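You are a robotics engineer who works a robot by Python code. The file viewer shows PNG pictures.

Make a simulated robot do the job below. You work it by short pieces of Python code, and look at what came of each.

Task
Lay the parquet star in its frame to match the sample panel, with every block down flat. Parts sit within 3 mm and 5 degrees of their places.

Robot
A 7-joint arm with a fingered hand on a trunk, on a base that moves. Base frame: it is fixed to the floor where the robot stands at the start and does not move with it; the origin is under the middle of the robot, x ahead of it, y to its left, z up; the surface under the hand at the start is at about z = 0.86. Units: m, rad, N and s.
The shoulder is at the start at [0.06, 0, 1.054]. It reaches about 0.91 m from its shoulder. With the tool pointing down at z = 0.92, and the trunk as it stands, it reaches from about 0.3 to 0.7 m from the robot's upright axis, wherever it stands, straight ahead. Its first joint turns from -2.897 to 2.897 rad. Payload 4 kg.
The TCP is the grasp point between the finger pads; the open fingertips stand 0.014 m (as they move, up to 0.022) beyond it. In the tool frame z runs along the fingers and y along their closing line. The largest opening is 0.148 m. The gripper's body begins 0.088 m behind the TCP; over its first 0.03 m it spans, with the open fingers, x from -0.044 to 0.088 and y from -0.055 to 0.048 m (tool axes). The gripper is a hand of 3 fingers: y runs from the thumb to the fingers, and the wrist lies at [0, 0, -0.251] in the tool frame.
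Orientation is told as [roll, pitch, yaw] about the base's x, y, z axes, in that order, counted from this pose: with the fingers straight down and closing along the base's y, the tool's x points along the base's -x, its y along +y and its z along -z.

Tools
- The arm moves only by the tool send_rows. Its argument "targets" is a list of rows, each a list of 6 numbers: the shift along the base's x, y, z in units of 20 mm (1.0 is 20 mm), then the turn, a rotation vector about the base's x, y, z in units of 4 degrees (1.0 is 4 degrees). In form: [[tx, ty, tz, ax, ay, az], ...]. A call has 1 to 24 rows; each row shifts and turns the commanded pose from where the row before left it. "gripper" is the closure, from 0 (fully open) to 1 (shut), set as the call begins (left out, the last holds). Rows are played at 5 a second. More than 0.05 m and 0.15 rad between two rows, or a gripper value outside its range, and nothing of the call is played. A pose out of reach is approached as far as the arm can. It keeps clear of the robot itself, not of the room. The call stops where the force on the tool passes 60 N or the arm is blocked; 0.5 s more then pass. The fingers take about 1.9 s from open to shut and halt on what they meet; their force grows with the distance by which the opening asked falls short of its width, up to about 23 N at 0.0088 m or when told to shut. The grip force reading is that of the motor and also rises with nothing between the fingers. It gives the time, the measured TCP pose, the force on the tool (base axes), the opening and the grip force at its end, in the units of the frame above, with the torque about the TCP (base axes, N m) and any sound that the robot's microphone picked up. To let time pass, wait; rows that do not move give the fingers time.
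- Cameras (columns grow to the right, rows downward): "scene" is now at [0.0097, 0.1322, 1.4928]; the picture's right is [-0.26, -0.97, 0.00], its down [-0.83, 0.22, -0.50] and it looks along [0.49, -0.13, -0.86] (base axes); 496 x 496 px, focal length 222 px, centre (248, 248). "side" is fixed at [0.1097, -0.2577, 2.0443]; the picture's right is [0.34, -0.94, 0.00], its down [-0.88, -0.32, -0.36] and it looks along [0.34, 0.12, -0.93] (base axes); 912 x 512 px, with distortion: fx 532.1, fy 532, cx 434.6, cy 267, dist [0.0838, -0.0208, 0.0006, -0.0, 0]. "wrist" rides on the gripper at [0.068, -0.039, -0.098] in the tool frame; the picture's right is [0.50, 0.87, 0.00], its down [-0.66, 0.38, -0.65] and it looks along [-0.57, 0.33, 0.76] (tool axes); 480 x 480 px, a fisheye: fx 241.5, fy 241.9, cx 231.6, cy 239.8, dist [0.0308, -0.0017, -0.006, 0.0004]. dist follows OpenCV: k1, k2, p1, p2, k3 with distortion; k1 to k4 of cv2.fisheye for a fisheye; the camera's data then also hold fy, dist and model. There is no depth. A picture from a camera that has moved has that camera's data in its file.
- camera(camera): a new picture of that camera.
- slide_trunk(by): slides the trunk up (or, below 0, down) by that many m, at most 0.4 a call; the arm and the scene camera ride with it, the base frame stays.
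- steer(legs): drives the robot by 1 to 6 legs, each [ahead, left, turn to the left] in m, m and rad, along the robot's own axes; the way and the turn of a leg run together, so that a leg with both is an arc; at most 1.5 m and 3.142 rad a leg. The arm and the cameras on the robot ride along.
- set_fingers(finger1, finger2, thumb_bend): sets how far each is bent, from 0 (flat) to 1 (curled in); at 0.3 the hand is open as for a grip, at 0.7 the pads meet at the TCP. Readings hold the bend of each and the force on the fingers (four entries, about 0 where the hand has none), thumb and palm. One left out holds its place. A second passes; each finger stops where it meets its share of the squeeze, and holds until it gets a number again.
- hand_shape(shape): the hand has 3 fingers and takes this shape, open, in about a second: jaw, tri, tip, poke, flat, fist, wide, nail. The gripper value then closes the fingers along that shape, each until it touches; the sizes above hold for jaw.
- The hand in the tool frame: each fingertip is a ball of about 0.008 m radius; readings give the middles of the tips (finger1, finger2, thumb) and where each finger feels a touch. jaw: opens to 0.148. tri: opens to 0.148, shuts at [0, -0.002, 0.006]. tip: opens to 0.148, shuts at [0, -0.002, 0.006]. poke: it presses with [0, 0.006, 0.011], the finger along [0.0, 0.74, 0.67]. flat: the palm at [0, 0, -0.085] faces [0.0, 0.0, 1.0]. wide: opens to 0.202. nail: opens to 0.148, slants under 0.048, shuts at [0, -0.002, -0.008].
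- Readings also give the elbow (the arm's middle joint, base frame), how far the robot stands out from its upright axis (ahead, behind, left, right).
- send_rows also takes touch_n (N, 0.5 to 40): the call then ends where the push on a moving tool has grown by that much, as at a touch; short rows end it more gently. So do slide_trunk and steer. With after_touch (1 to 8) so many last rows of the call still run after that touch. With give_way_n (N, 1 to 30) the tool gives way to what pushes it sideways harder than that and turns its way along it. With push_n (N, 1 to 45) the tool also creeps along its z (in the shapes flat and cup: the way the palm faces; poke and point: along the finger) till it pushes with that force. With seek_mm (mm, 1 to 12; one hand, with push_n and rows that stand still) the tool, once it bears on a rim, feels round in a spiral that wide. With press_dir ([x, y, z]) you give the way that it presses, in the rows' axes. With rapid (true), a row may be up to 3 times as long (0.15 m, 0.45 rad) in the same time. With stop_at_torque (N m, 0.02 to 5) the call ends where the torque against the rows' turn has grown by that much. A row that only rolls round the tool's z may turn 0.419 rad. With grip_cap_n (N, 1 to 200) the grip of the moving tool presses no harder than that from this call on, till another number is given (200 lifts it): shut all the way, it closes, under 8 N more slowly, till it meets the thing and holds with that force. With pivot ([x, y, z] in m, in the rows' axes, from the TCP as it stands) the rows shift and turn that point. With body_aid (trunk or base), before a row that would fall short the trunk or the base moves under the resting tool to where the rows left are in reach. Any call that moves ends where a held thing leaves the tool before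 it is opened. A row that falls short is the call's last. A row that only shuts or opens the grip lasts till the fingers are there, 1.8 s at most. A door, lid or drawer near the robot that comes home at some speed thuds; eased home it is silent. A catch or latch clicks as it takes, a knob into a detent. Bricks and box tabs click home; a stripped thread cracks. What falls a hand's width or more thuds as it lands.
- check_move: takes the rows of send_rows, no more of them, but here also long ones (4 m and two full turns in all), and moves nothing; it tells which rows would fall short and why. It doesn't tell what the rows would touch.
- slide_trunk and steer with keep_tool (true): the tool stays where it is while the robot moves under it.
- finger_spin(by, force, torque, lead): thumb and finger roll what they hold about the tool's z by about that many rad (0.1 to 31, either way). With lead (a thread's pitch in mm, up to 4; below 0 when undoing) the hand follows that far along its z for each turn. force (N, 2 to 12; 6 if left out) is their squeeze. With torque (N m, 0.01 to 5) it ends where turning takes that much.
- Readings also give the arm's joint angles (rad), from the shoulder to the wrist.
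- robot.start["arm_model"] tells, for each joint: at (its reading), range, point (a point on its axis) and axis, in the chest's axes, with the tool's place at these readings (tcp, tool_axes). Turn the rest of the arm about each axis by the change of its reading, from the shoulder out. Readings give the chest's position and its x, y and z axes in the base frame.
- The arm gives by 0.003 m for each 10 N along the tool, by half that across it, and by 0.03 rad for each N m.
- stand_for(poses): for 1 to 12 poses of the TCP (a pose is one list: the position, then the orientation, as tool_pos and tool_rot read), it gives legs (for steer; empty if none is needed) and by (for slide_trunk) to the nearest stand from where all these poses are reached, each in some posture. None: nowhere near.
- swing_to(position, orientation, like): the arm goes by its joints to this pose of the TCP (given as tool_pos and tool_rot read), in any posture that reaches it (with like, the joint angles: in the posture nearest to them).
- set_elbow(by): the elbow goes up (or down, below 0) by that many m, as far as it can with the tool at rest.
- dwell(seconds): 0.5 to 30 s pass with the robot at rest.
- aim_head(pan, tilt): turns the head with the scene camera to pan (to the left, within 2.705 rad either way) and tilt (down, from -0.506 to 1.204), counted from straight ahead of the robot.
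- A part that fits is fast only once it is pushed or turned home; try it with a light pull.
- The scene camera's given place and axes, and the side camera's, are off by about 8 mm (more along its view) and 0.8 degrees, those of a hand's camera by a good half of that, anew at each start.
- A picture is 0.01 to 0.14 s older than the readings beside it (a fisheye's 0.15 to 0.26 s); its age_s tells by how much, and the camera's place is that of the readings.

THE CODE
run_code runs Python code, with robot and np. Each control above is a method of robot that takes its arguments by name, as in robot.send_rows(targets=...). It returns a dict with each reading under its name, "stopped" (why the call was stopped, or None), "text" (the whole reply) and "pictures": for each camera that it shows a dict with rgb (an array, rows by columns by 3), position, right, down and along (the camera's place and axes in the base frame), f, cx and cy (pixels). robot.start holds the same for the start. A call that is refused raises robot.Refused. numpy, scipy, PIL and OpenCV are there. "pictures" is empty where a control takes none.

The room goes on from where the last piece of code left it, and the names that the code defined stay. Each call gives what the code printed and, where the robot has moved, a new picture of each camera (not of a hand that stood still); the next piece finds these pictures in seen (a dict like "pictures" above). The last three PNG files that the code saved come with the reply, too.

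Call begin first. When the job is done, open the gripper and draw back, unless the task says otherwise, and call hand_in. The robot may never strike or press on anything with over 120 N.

Request:
begin()

```text
The code runs in /workdir/runs/start0.
clock: 0.0
tool_pos: [0.2984, -0.1762, 1.1289]
tool_rot: [0.0, 0.0, 0.0]
force: [0.4, 0.8, 0.1]
moment: [0.0, -0.03, 0.03]
gripper_width: 0.1478
grip_force: 0.0
shape: jaw
bend: [0.3, 0.3, 0.3]
finger forces: [0.1, 0.1, 0.1, 0.1, 0.0, 0.0]
fingertips: [[0.0712, 0.041, 0.0061], [-0.0707, 0.0411, 0.0062], [-0.0003, -0.082, 0.0062]]
joint angles: [-0.646, -0.419, -0.937, 1.911, -0.335, 1.494, -1.791]
elbow: [-0.0158, -0.0906, 1.3693]
trunk travel left (down, up): [-0.489, 0.101]
robot x, y, heading: [-0.0038, 0.0009, 0.006]
stands out: [0.381, 0.285, 0.322, 0.268]
chest position: [-0.0017, 0.0013, 1.0546]
chest axes: [[1.0, 0.0, 0.0], [0.0, 1.0, 0.0], [0.0, 0.0, 1.0]]
head pan, tilt: [-0.262, 1.042]
at 0 s; pictures: scene, wrist, side
```

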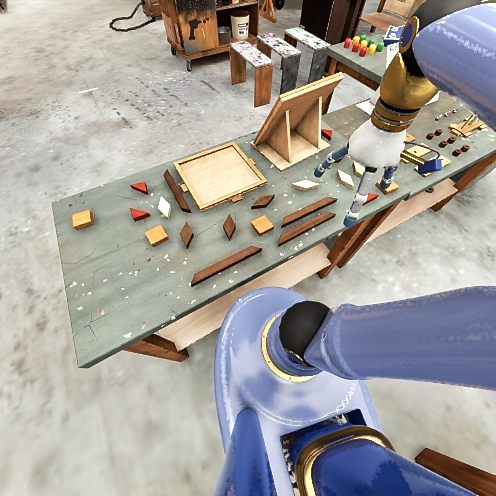

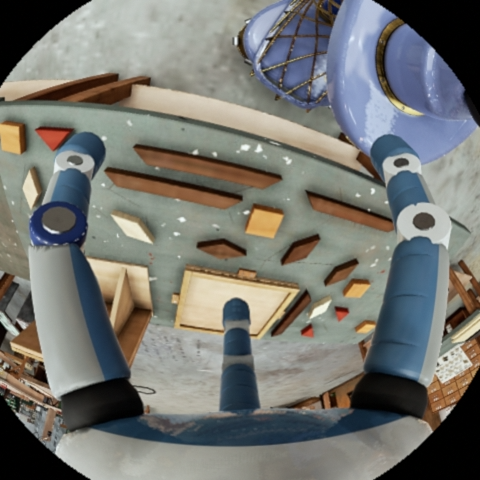

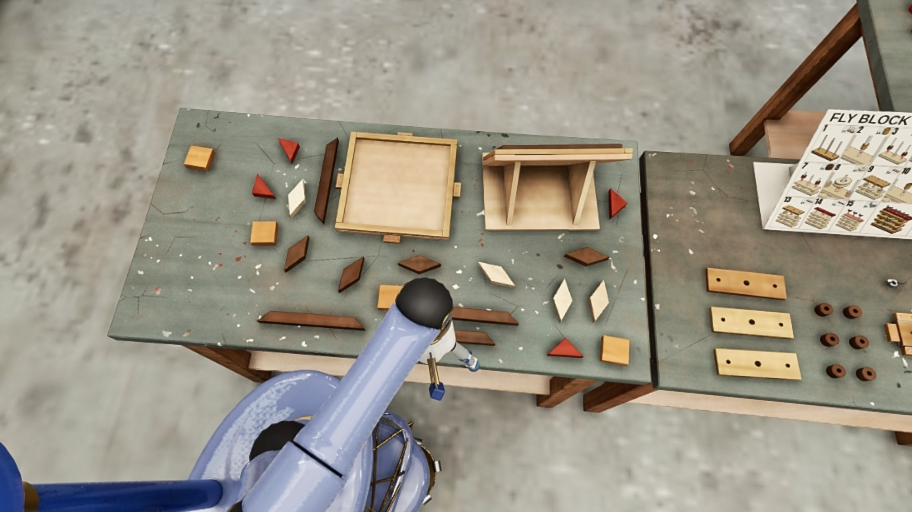

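```python
import cv2, os
from PIL import Image
print(robot.start.keys())
for k,v in robot.start.items():
    if k not in('pictures','text'): print(k,v)
for c,p in robot.start['pictures'].items():
    print(c,{k:(v if k!='rgb' else v.shape) for k,v in p.items()})
def save(img,name,box=None,s=1):
    if box is not None: img=img[box[1]:box[3],box[0]:box[2]]
    if s!=1: img=cv2.resize(img,None,fx=s,fy=s,interpolation=cv2.INTER_CUBIC)
    Image.fromarray(img).save(name)
P=robot.start['pictures']
save(P['side']['rgb'],'a.png',(100,90,660,400),3)
save(P['scene']['rgb'],'b.png',(40,50,440,330),4)
print(os.getcwd(), os.listdir('.'))
```

```text
dict_keys(['stopped', 'text', 'clock', 'tool_pos', 'tool_rot', 'force', 'moment', 'gripper_width', 'grip_force', 'shape', 'bend', 'finger forces', 'fingertips', 'joint angles', 'elbow', 'trunk travel left (down, up)', 'robot x, y, heading', 'stands out', 'chest position', 'chest axes', 'head pan, tilt', 'pictures', 'arm_model'])
stopped None
clock 0.0
tool_pos [0.2984, -0.1762, 1.1289]
tool_rot [0.0, 0.0, 0.0]
force [0.4, 0.8, 0.1]
moment [0.0, -0.03, 0.03]
gripper_width 0.1478
grip_force 0.0
shape jaw
bend [0.3, 0.3, 0.3]
finger forces [0.1, 0.1, 0.1, 0.1, 0.0, 0.0]
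fingertips [[0.0712, 0.041, 0.0061], [-0.0707, 0.0411, 0.0062], [-0.0003, -0.082, 0.0062]]
joint angles [-0.646, -0.419, -0.937, 1.911, -0.335, 1.494, -1.791]
elbow [-0.0158, -0.0906, 1.3693]
trunk travel left (down, up) [-0.489, 0.101]
robot x, y, heading [-0.0038, 0.0009, 0.006]
stands out [0.381, 0.285, 0.322, 0.268]
chest position [-0.0017, 0.0013, 1.0546]
chest axes [[1.0, 0.0, 0.0], [0.0, 1.0, 0.0], [0.0, 0.0, 1.0]]
head pan, tilt [-0.262, 1.042]
arm_model {'at': [-0.64647, -0.41923, -0.93724, 1.91044, -0.3351, 1.49383, -1.79053], 'range': [[-2.86234, 2.86234], [-1.46608, 2.05949], [-2.56563, 2.56563], [0.03491, 2.56563], [-2.86234, 2.86234], [-2.00713, 2.00713], [-3.00197, 3.00197]], 'point': [[0.06, 0.0, -0.1617], [0.06, 0.0, 0.0002], [0.0272, -0.0248, 0.0924], [-0.0158, -0.0941, 0.3164], [0.0848, -0.129, 0.3428], [0.2988, -0.1768, 0.3259], [0.2988, -0.1768, 0.2559]], 'axis': [[0.0, 0.0, -1.0], [-0.6024, 0.7982, 0.0], [-0.3249, -0.2452, 0.9134], [0.2308, 0.916, 0.328], [0.973, -0.2176, -0.0772], [0.2182, 0.9759, 0.0002], [-0.0002, 0.0002, -1.0]], 'slides': [False, False, False, False, False, False, False], 'tcp': [0.2988, -0.1768, 0.0752], 'tool_axes': [[-1.0, 0.0002, 0.0002], [0.0002, 1.0, 0.0002], [-0.0002, 0.0002, -1.0]]}
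scene {'position': array([0.0097, 0.1322, 1.4928]), 'right': array([-0.2588, -0.9659,  0.    ]), 'down': array([-0.8342,  0.2235, -0.5041]), 'along': array([ 0.4869, -0.1304, -0.8637]), 'f': 221.7, 'cx': 248.0, 'cy': 248.0, 'age_s': 0.117, 'rgb': (496, 496, 3)}
wrist {'position': array([ 0.2313, -0.2165,  1.2265]), 'right': array([-0.4988,  0.8667,  0.0014]), 'down': array([0.6562, 0.3766, 0.6538]), 'along': array([ 0.5661,  0.327 , -0.7566]), 'f': 241.5, 'cx': 231.6, 'cy': 239.8, 'fy': 241.9, 'dist': array([ 0.0308, -0.0017, -0.006 ,  0.0004]), 'model': 'fisheye', 'age_s': 0.218, 'rgb': (480, 480, 3)}
side {'position': array([ 0.1097, -0.2577,  2.0443]), 'right': array([ 0.3434, -0.9392,  0.    ]), 'down': array([-0.8758, -0.3202, -0.361 ]), 'along': array([ 0.3391,  0.124 , -0.9326]), 'f': 532.1, 'cx': 434.6, 'cy': 267.0, 'fy': 532.0, 'dist': array([ 0.0838, -0.0208,  0.0006, -0.    ,  0.    ]), 'model': 'radial', 'age_s': 0.121, 'rgb': (512, 912, 3)}
/workdir/runs/start0 ['now.json', '.link', '.new', 'a.png', '.mark', '.shown', 'printed.txt', 'pics', 'b.png']
at 0 s; pictures: a.png, b.png
```

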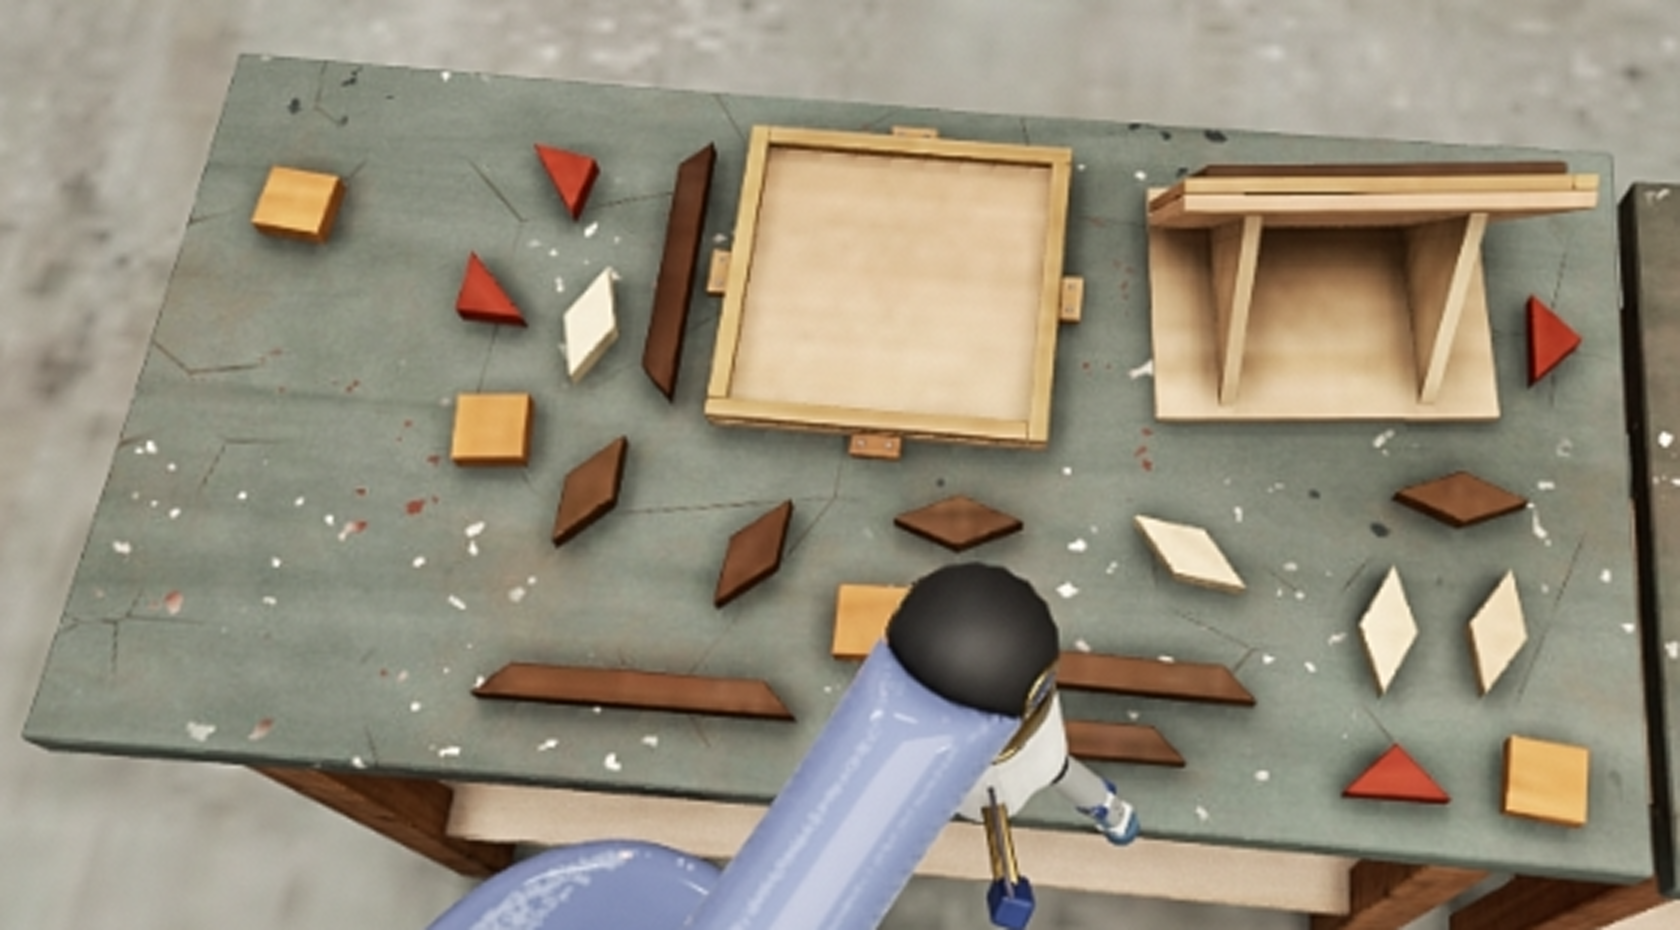

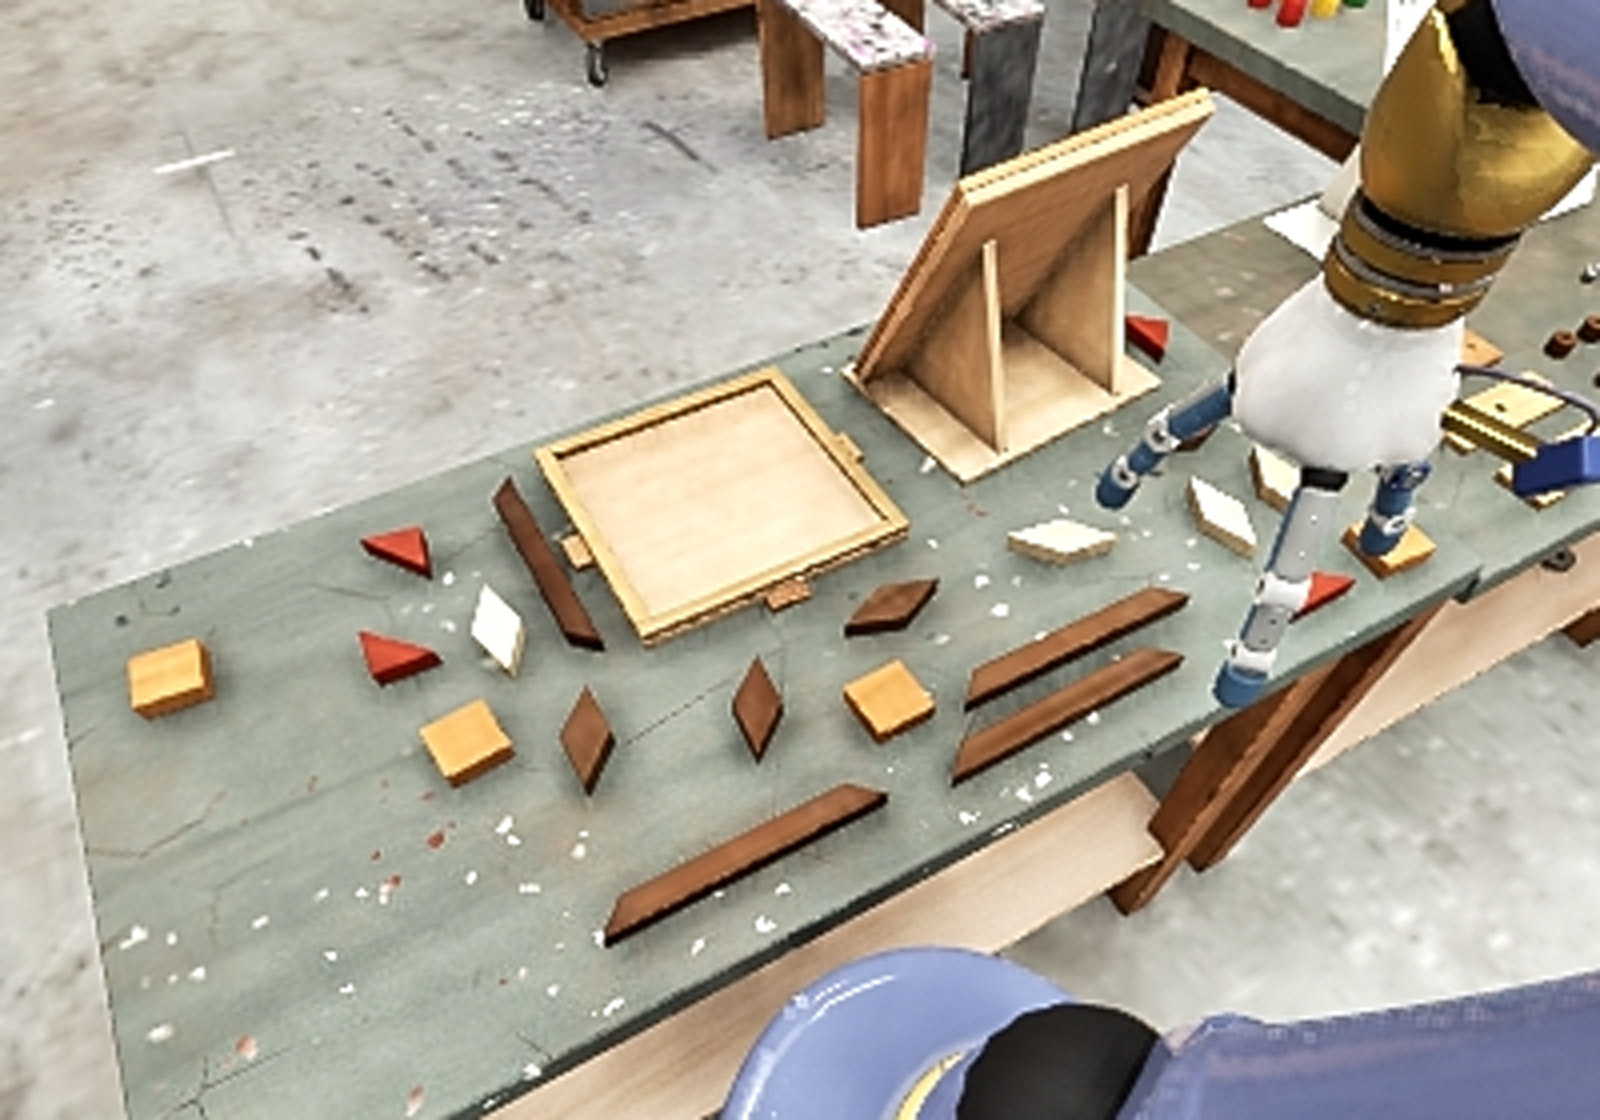

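```python
from scipy.spatial.transform import Rotation as Rot
def camR(p): 
    M=np.array([p['right'],p['down'],p['along']]).T
    u,s,vt=np.linalg.svd(M); return u@vt
def proj(p,X):
    X=np.asarray(X,float); sh=X.shape[:-1]; X=X.reshape(-1,3)
    c=(X-np.array(p['position']))@camR(p)
    fx=p['f']; fy=p.get('fy',fx); m=p.get('model')
    if m=='fisheye':
        r=np.hypot(c[:,0],c[:,1])+1e-12; th=np.arctan2(r,c[:,2]); k=p['dist']
        td=th*(1+k[0]*th**2+k[1]*th**4+k[2]*th**6+k[3]*th**8)
        x=td*c[:,0]/r; y=td*c[:,1]/r
    else:
        x=c[:,0]/c[:,2]; y=c[:,1]/c[:,2]
        if m=='radial':
            k1,k2,p1,p2,k3=p['dist']; r2=x*x+y*y; g=1+k1*r2+k2*r2**2+k3*r2**3
            x,y=x*g+2*p1*x*y+p2*(r2+2*x*x), y*g+p1*(r2+2*y*y)+2*p2*x*y
    return np.stack([fx*x+p['cx'],fy*y+p['cy']],-1).reshape(sh+(2,))
def ray(p,uv):
    uv=np.asarray(uv,float).reshape(-1,2)
    fx=p['f']; fy=p.get('fy',fx); m=p.get('model')
    x=(uv[:,0]-p['cx'])/fx; y=(uv[:,1]-p['cy'])/fy
    if m=='fisheye':
        td=np.hypot(x,y)+1e-12; k=p['dist']; th=td.copy()
        for i in range(20): th=td/(1+k[0]*th**2+k[1]*th**4+k[2]*th**6+k[3]*th**8)
        d=np.stack([np.sin(th)*x/td,np.sin(th)*y/td,np.cos(th)],-1)
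    else:
        if m=='radial':
            q=cv2.undistortPoints(uv.reshape(-1,1,2),np.array([[fx,0,p['cx']],[0,fy,p['cy']],[0,0,1]]),np.array(p['dist'])).reshape(-1,2); x,y=q[:,0],q[:,1]
        d=np.stack([x,y,np.ones_like(x)],-1); d/=np.linalg.norm(d,axis=1)[:,None]
    return d@camR(p).T
def unproj(p,uv,z):
    d=ray(p,uv); o=np.array(p['position']); t=(z-o[2])/d[:,2]
    return o+d*t[:,None]
def ortho(p,x0,x1,y0,y1,z,res=0.001,grid=0.05):
    xs=np.arange(x1,x0,-res); ys=np.arange(y1,y0,-res)
    X,Y=np.meshgrid(xs,ys,indexing='ij')
    uv=proj(p,np.stack([X,Y,np.full_like(X,z)],-1)).astype(np.float32)
    im=cv2.remap(p['rgb'],uv[...,0],uv[...,1],cv2.INTER_CUBIC)
    if grid:
        im=im.copy()
        for x in np.arange(np.ceil(x0/grid)*grid,x1,grid):
            r=int(round((x1-x)/res)); cv2.line(im,(0,r),(12,r),(255,255,0),1); cv2.putText(im,'%.2f'%x,(14,r+4),0,0.4,(255,255,0),1)
            for y in np.arange(np.ceil(y0/grid)*grid,y1,grid):
                c=int(round((y1-y)/res)); cv2.drawMarker(im,(c,r),(0,255,255),cv2.MARKER_CROSS,5,1)
        for y in np.arange(np.ceil(y0/grid)*grid,y1,grid):
            c=int(round((y1-y)/res)); cv2.putText(im,'%.2f'%y,(c-16,12),0,0.4,(255,255,0),1)
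    return im
save(ortho(P['side'],0.15,0.95,-0.7,0.7,0.87,0.001),'a.png')
save(ortho(P['scene'],0.15,0.95,-0.7,0.7,0.87,0.001),'b.png')
save(ortho(P['wrist'],0.15,0.95,-0.7,0.7,0.87,0.001),'c.png')
```

```text
at 0 s; pictures: a.png, b.png, c.png
```

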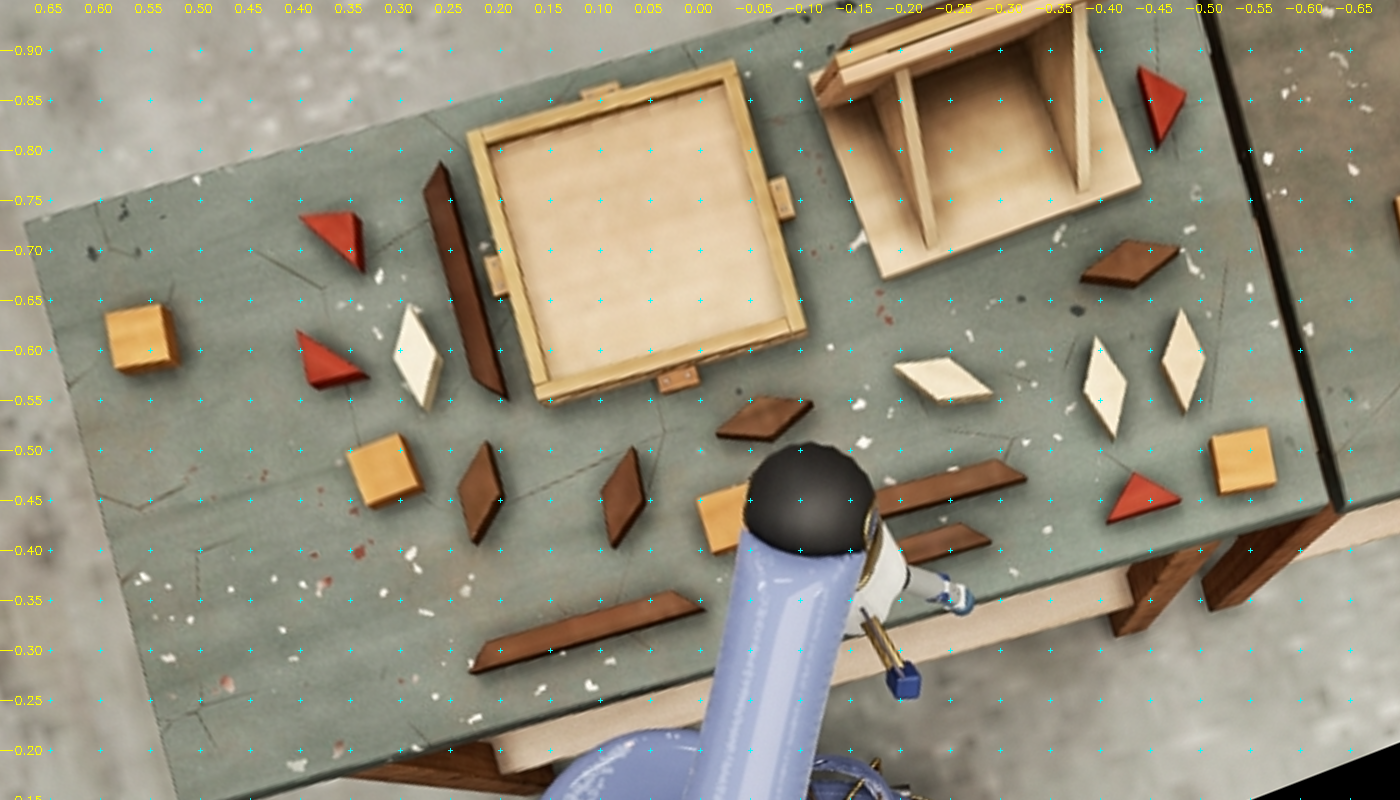

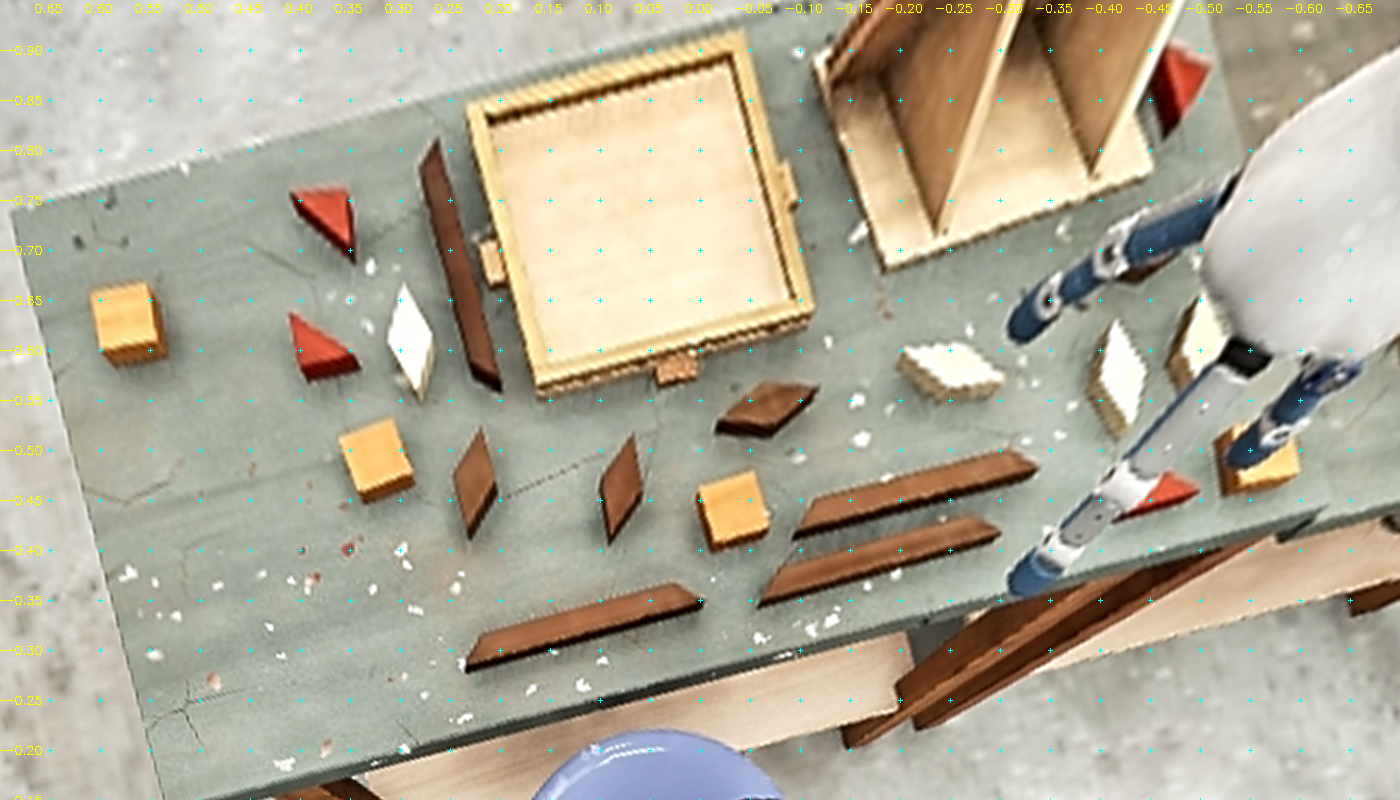

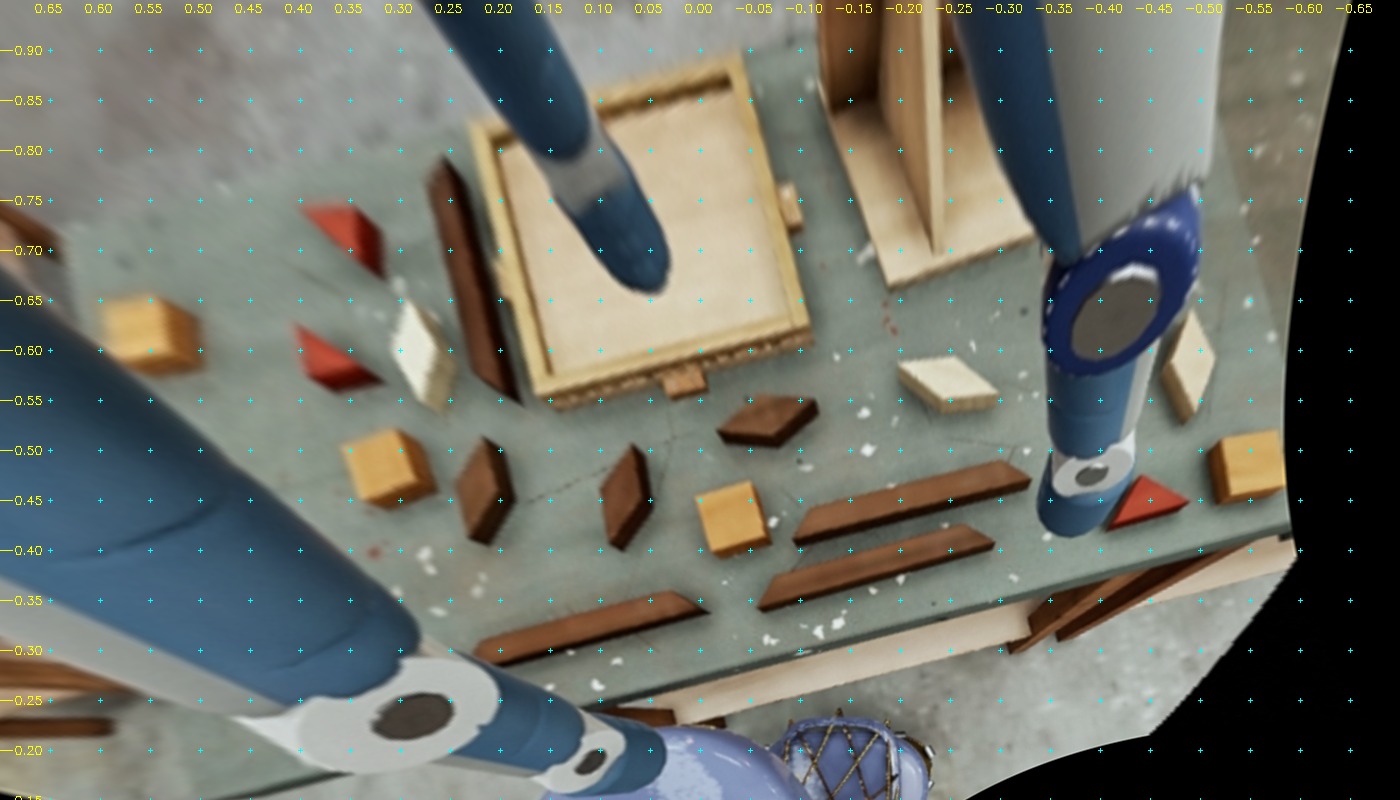

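```python
import time
ims=[]
looks={}
for pan,tilt in [(0.6,0.7),(1.6,0.8),(2.6,0.8),(-1.6,0.8)]:
    t0=time.time()
    r=robot.aim_head(pan=pan,tilt=tilt)
    if not r['pictures']: r=robot.camera(camera='scene')
    looks[pan]=r['pictures']['scene']
    ims.append(r['pictures']['scene']['rgb']); print(time.time()-t0, r['pictures'].keys())
save(np.vstack([np.hstack(ims[:2]),np.hstack(ims[2:])]),'a.png',s=1.5)
print(r['text'])
```

```text
1.7753806114196777 dict_keys(['scene'])
1.418292760848999 dict_keys(['scene'])
1.2812201976776123 dict_keys(['scene'])
2.2732293605804443 dict_keys(['scene'])
taken
at 9 s; pictures: scene, wrist, side, a.png
```

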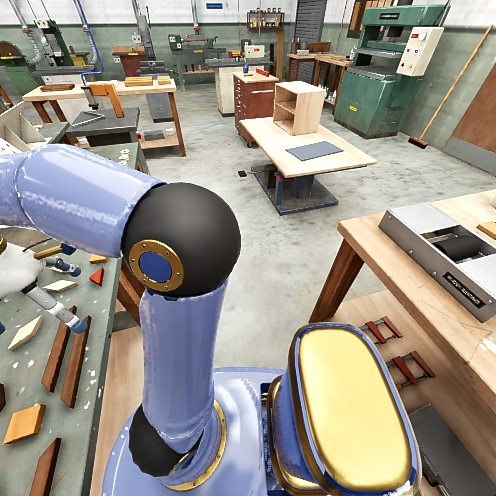

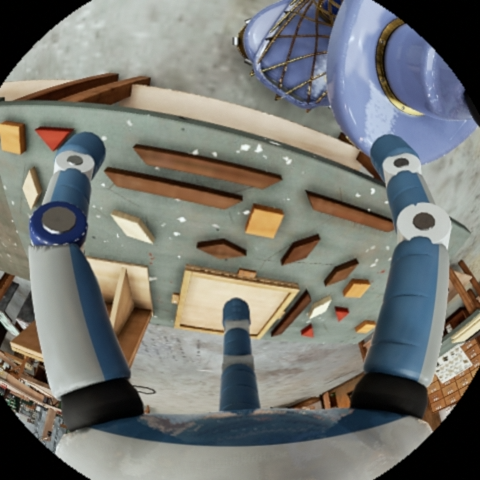

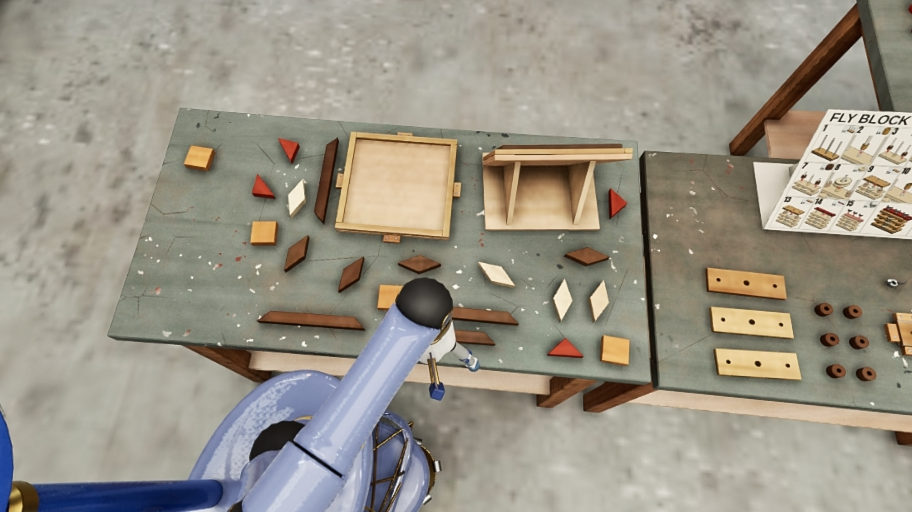

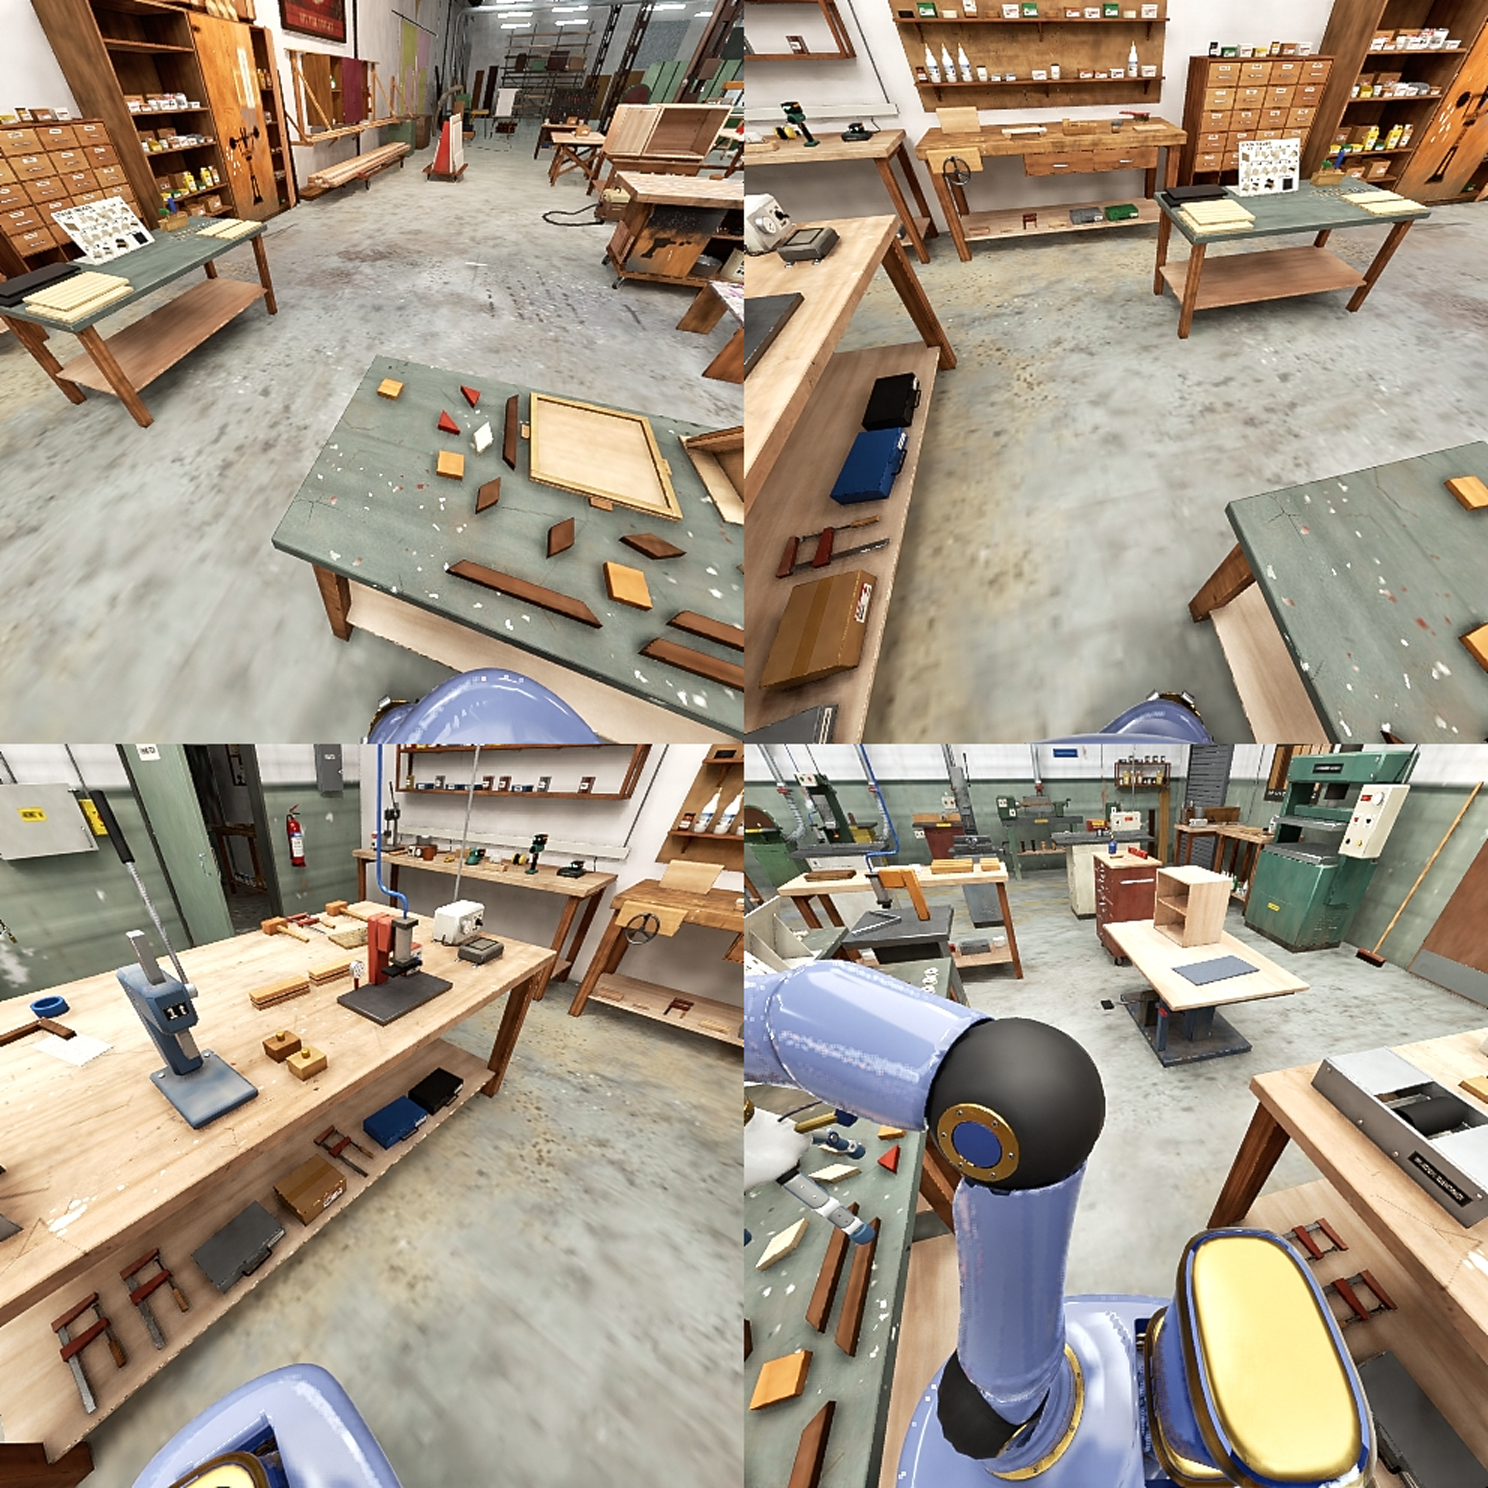

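```python
def ortho_m(p,x0,x1,y0,y1,z,res):
    xs=np.arange(x1,x0,-res); ys=np.arange(y1,y0,-res)
    X,Y=np.meshgrid(xs,ys,indexing='ij'); W=np.stack([X,Y,np.full_like(X,z)],-1)
    d=W-p['position']; c=d@camR(p)[:,2]/np.linalg.norm(d,axis=-1)
    uv=proj(p,W).astype(np.float32); h,w=p['rgb'].shape[:2]
    ok=(c>0.1)&(uv[...,0]>0)&(uv[...,0]<w-1)&(uv[...,1]>0)&(uv[...,1]<h-1)
    return cv2.remap(p['rgb'],uv[...,0],uv[...,1],cv2.INTER_LINEAR),np.where(ok,c,-1)
def mosaic(ps,x0,x1,y0,y1,z,res,grid):
    L=[ortho_m(p,x0,x1,y0,y1,z,res) for p in ps]
    k=np.argmax([l[1] for l in L],0); im=np.zeros_like(L[0][0])
    for i,l in enumerate(L): m=(k==i)&(l[1]>0); im[m]=l[0][m]
    for x in np.arange(np.ceil(x0/grid)*grid,x1,grid):
        r=int(round((x1-x)/res)); cv2.putText(im,'%.2f'%x,(2,r+4),0,0.4,(255,255,0),1)
        for y in np.arange(np.ceil(y0/grid)*grid,y1,grid):
            c=int(round((y1-y)/res)); cv2.drawMarker(im,(c,r),(0,255,255),cv2.MARKER_CROSS,7,1)
    for y in np.arange(np.ceil(y0/grid)*grid,y1,grid):
        c=int(round((y1-y)/res)); cv2.putText(im,'%.2f'%y,(c-16,12),0,0.4,(255,255,0),1)
    return im
ps=list(looks.values())+[P['scene']]
save(mosaic(ps,-1.5,2.5,-1.5,2.5,0.86,0.004,0.25),'a.png')
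save(mosaic(ps,-1.5,2.5,-1.5,2.5,0.0,0.004,0.25),'b.png')
print(robot.stand_for(poses=[[0.83,0.08,0.88,0,0,0]])['text'])
print(robot.stand_for(poses=[[0.75,0.08,0.88,0,0,0]])['text'])
```

```text
legs: [[1.125, 0.3, 0.0]]
by: 0.0
legs: [[1.125, 0.3, 0.0]]
by: 0.0
at 9 s; pictures: scene, wrist, side, a.png, b.png
```

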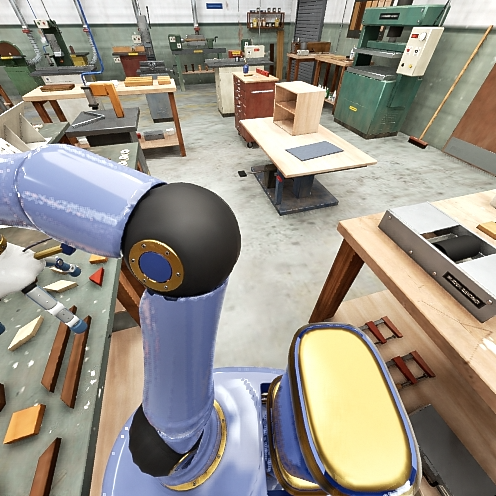

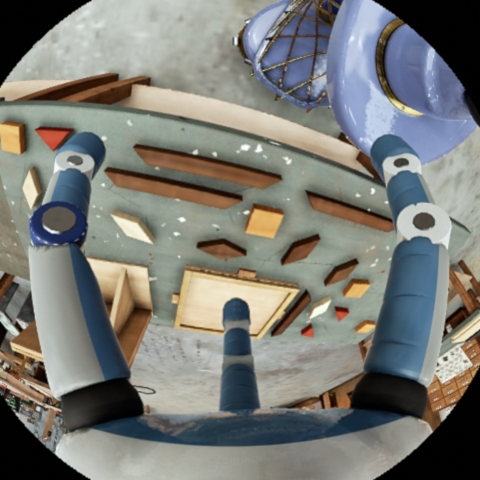

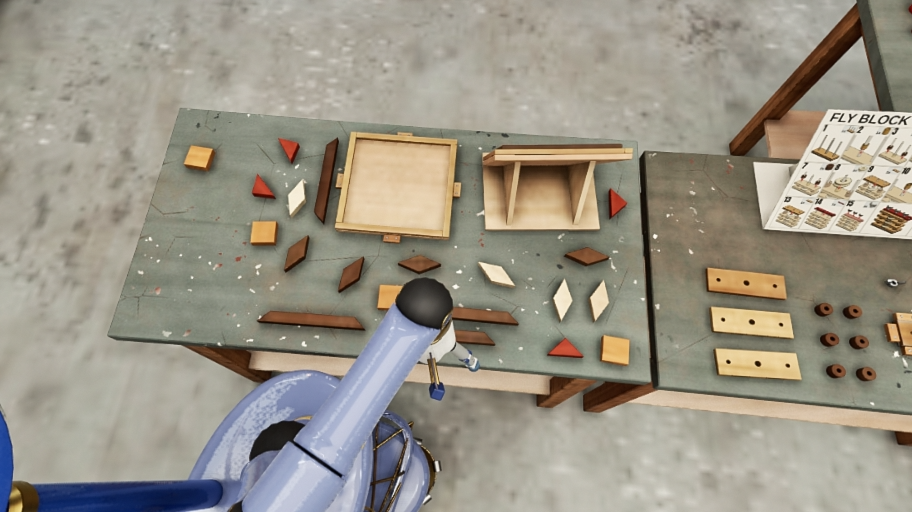

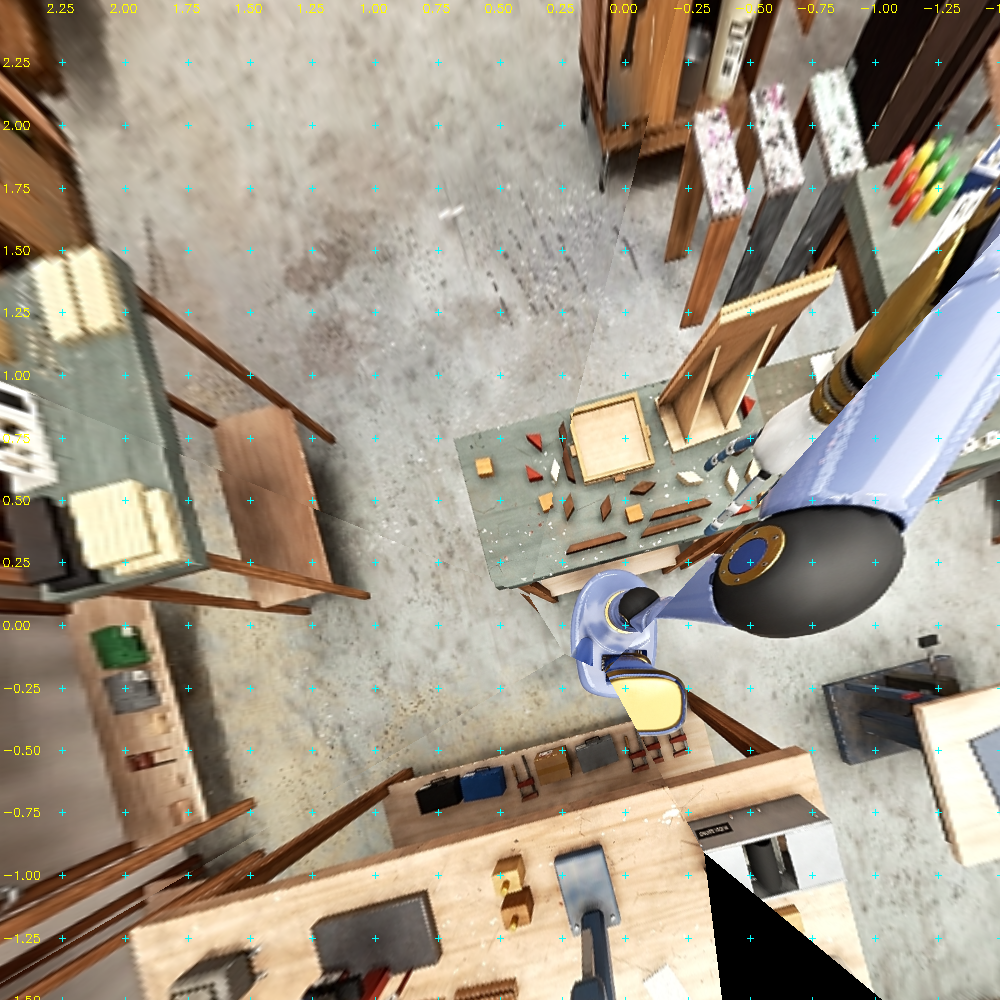

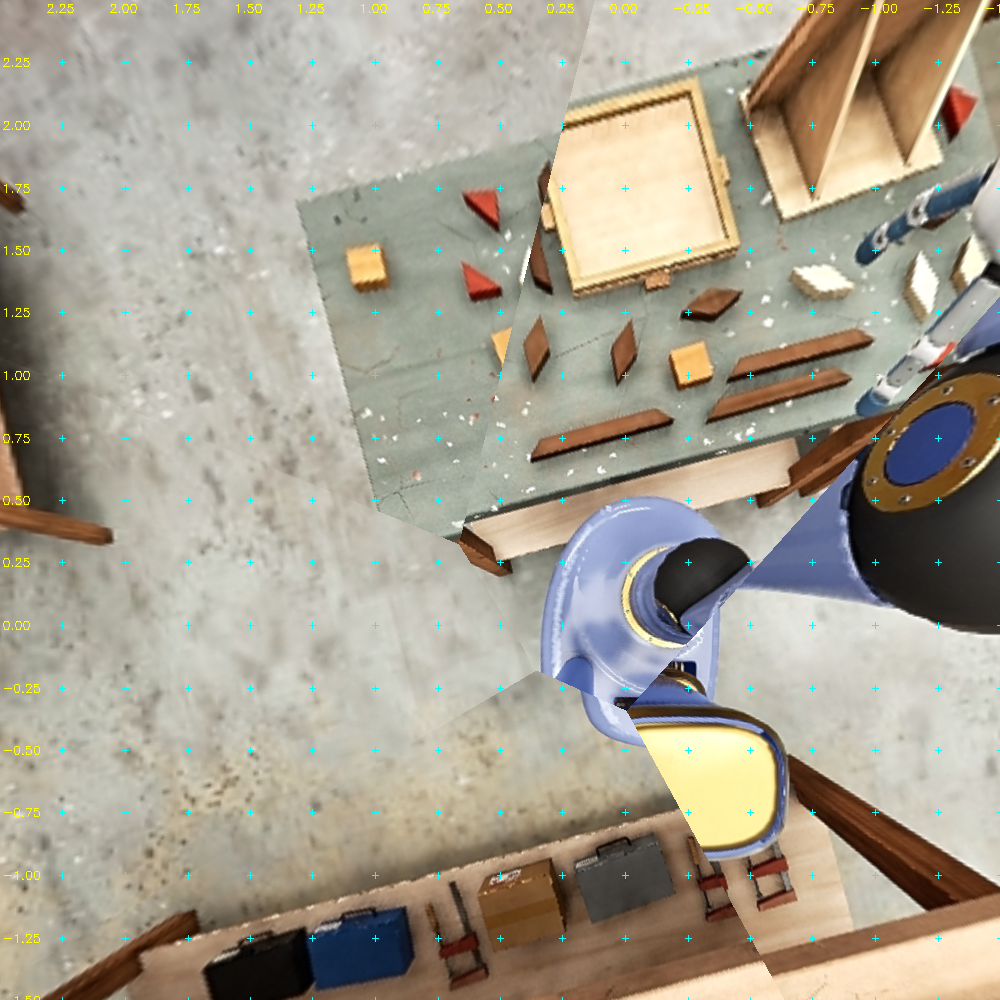

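```python
r=robot.aim_head(pan=-0.75,tilt=0.75)
print(r['text'])
FT={}
ims=[];ims2=[]
for shape in ['jaw','tip','nail']:
    r=robot.hand_shape(shape=shape); FT[shape]=[(0,r['gripper_width'],r['fingertips'])]
    for g in [0.3,0.5,0.6,0.7,0.8,0.9]:
        r=robot.send_rows(targets=[[0]*6]*2,gripper=g)
        FT[shape].append((g,r['gripper_width'],r['fingertips']))
        print(shape,g,r['gripper_width'],r['fingertips'],r['bend'],r['tool_pos'],r['tool_rot'],r['clock'],list(r['pictures'].keys()))
        if g in(0.6,0.8) and shape!='tip':
            ims.append(robot.camera(camera='scene')['pictures']['scene']['rgb'][100:400,130:430]); ims2.append(robot.camera(camera='wrist')['pictures']['wrist']['rgb'])
print(r['text'])
save(np.hstack(ims),'a.png',s=1.6); save(np.hstack(ims2),'b.png')
```

```text
clock: 10.3
tool_pos: [0.2984, -0.1762, 1.1288]
tool_rot: [0.0, 0.0, 0.0]
force: [-0.4, 0.9, -0.2]
moment: [-0.01, 0.01, 0.02]
gripper_width: 0.1478
grip_force: 0.0
shape: jaw
bend: [0.3, 0.3, 0.3]
finger forces: [0.1, 0.0, 0.0, 0.0, 0.0, 0.1]
fingertips: [[0.0712, 0.041, 0.0061], [-0.0707, 0.0411, 0.0062], [-0.0003, -0.082, 0.0062]]
joint angles: [-0.646, -0.419, -0.937, 1.911, -0.335, 1.494, -1.791]
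elbow: [-0.0158, -0.0906, 1.3693]
trunk travel left (down, up): [-0.489, 0.101]
robot x, y, heading: [-0.0038, 0.0009, 0.006]
stands out: [0.381, 0.285, 0.334, 0.268]
chest position: [-0.0017, 0.0013, 1.0546]
chest axes: [[1.0, 0.0, 0.0], [0.0, 1.0, 0.0], [0.0, 0.0, 1.0]]
head pan, tilt: [-0.752, 0.75]
jaw 0.3 0.1031 [[0.0507, 0.0285, 0.0061], [-0.0512, 0.0292, 0.0066], [0.0003, -0.0614, 0.0064]] [0.43, 0.43, 0.42] [0.2984, -0.1762, 1.1289] [0.0, 0.0, 0.0] 12.8 []
jaw 0.5 0.0743 [[0.0388, 0.0221, 0.0065], [-0.039, 0.0219, 0.006], [-0.0002, -0.045, 0.0062]] [0.5, 0.5, 0.5] [0.2984, -0.1762, 1.1289] [0.0, 0.0, 0.0] 14.2 []
jaw 0.6 0.0577 [[0.0314, 0.0176, 0.0064], [-0.032, 0.0183, 0.0066], [0.0002, -0.0369, 0.0059]] [0.54, 0.54, 0.55] [0.2984, -0.1762, 1.1288] [0.0, 0.0, 0.0] 15.6 []
jaw 0.7 0.0428 [[0.025, 0.0144, 0.0061], [-0.0257, 0.015, 0.0049], [0.0004, -0.0304, 0.0064]] [0.59, 0.59, 0.58] [0.2984, -0.1762, 1.1289] [0.0, 0.0, 0.0] 16.9 []
jaw 0.8 0.03 [[0.0184, 0.0111, 0.0048], [-0.0186, 0.0107, 0.0041], [0.0003, -0.0219, 0.0063]] [0.63, 0.63, 0.62] [0.2984, -0.1762, 1.1288] [0.0, 0.0, 0.0] 18.2 []
jaw 0.9 0.0153 [[0.0115, 0.007, 0.0052], [-0.0117, 0.0069, 0.0052], [-0.0003, -0.0146, 0.0045]] [0.68, 0.68, 0.66] [0.2984, -0.1762, 1.1288] [0.0, 0.0, 0.0] 19.5 []
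tip 0.3 0.1015 [[0.0509, 0.0293, 0.0055], [-0.0514, 0.0309, 0.0067], [-0.0008, -0.0601, 0.0068]] [0.42, 0.42, 0.43] [0.2984, -0.1762, 1.1289] [0.0, 0.0, 0.0] 22.3 []
tip 0.5 0.0731 [[0.0395, 0.0223, 0.0054], [-0.0391, 0.0218, 0.0054], [0.0004, -0.0446, 0.006]] [0.5, 0.5, 0.5] [0.2984, -0.1762, 1.1288] [0.0, 0.0, 0.0] 23.7 []
tip 0.6 0.0578 [[0.0318, 0.019, 0.0057], [-0.0321, 0.0192, 0.006], [0.0001, -0.0377, 0.005]] [0.54, 0.54, 0.55] [0.2984, -0.1762, 1.1289] [0.0, 0.0, 0.0] 25.0 []
tip 0.7 0.0441 [[0.0262, 0.0156, 0.0056], [-0.0262, 0.0143, 0.0064], [0.0, -0.0302, 0.0058]] [0.58, 0.58, 0.58] [0.2984, -0.1762, 1.1288] [0.0, 0.0, 0.0] 26.0 []
tip 0.8 0.0281 [[0.0141, 0.0086, 0.0036], [-0.0141, 0.0089, 0.0034], [0.0, -0.0187, 0.0037]] [0.66, 0.66, 0.63] [0.2984, -0.1762, 1.1288] [0.0, 0.0, 0.0] 27.1 []
tip 0.9 0.0152 [[0.0132, 0.0067, 0.0058], [-0.0129, 0.0073, 0.0059], [0.0004, -0.0151, 0.0053]] [0.67, 0.67, 0.66] [0.2984, -0.1762, 1.1289] [0.0, 0.0, 0.0] 28.4 []
nail 0.3 0.1031 [[0.0514, 0.0301, 0.0055], [-0.0513, 0.0302, 0.0059], [-0.0002, -0.0598, 0.0059]] [0.42, 0.42, 0.43] [0.2984, -0.1762, 1.1288] [0.0, 0.0, 0.0] 31.2 []
nail 0.5 0.0741 [[0.0386, 0.0226, 0.0068], [-0.0387, 0.0231, 0.0054], [-0.0001, -0.0446, 0.0056]] [0.5, 0.5, 0.5] [0.2984, -0.1762, 1.1288] [0.0, 0.0, 0.0] 32.5 []
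nail 0.6 0.0575 [[0.0308, 0.0181, -0.0014], [-0.0314, 0.0176, -0.0008], [0.0003, -0.0371, -0.0007]] [0.57, 0.57, 0.48] [0.2984, -0.1762, 1.1289] [0.0, 0.0, 0.0] 33.9 []
nail 0.7 0.0412 [[0.0242, 0.0147, -0.0093], [-0.0239, 0.0135, -0.0092], [0.0004, -0.0294, -0.0079]] [0.64, 0.64, 0.51] [0.2984, -0.1762, 1.1289] [0.0, 0.0, 0.0] 35.2 []
nail 0.8 0.0294 [[0.0203, 0.0112, -0.007], [-0.0202, 0.0117, -0.008], [0.0001, -0.023, -0.0077]] [0.67, 0.67, 0.55] [0.2984, -0.1762, 1.1289] [0.0, 0.0, 0.0] 36.4 []
nail 0.9 0.0151 [[0.0125, 0.008, -0.0085], [-0.0131, 0.0079, -0.0084], [-0.0001, -0.016, -0.0083]] [0.71, 0.71, 0.59] [0.2984, -0.1762, 1.1288] [0.0, 0.0, 0.0] 38.0 []
clock: 38.0
tool_pos: [0.2984, -0.1762, 1.1288]
tool_rot: [0.0, 0.0, 0.0]
force: [-0.3, 0.5, -0.1]
mean force: [0.1, 0.02, -0.09]
moment: [-0.01, 0.02, 0.01]
gripper_width: 0.0151
grip_force: 0.0
shape: nail
bend: [0.71, 0.71, 0.59]
finger forces: [0.0, 0.0, 0.0, 0.1, 0.1, 0.0]
fingertips: [[0.0125, 0.008, -0.0085], [-0.0131, 0.0079, -0.0084], [-0.0001, -0.016, -0.0083]]
joint angles: [-0.646, -0.419, -0.937, 1.911, -0.335, 1.494, -1.791]
elbow: [-0.0158, -0.0906, 1.3693]
joints allow a turn about the tool's z of: [5.061, -1.92]
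trunk travel left (down, up): [-0.489, 0.101]
robot x, y, heading: [-0.0038, 0.0009, 0.006]
stands out: [0.363, 0.285, 0.334, 0.261]
chest position: [-0.0017, 0.0013, 1.0546]
chest axes: [[1.0, 0.0, 0.0], [0.0, 1.0, 0.0], [0.0, 0.0, 1.0]]
head pan, tilt: [-0.752, 0.75]
at 38 s; pictures: scene, wrist, side, a.png, b.png
```

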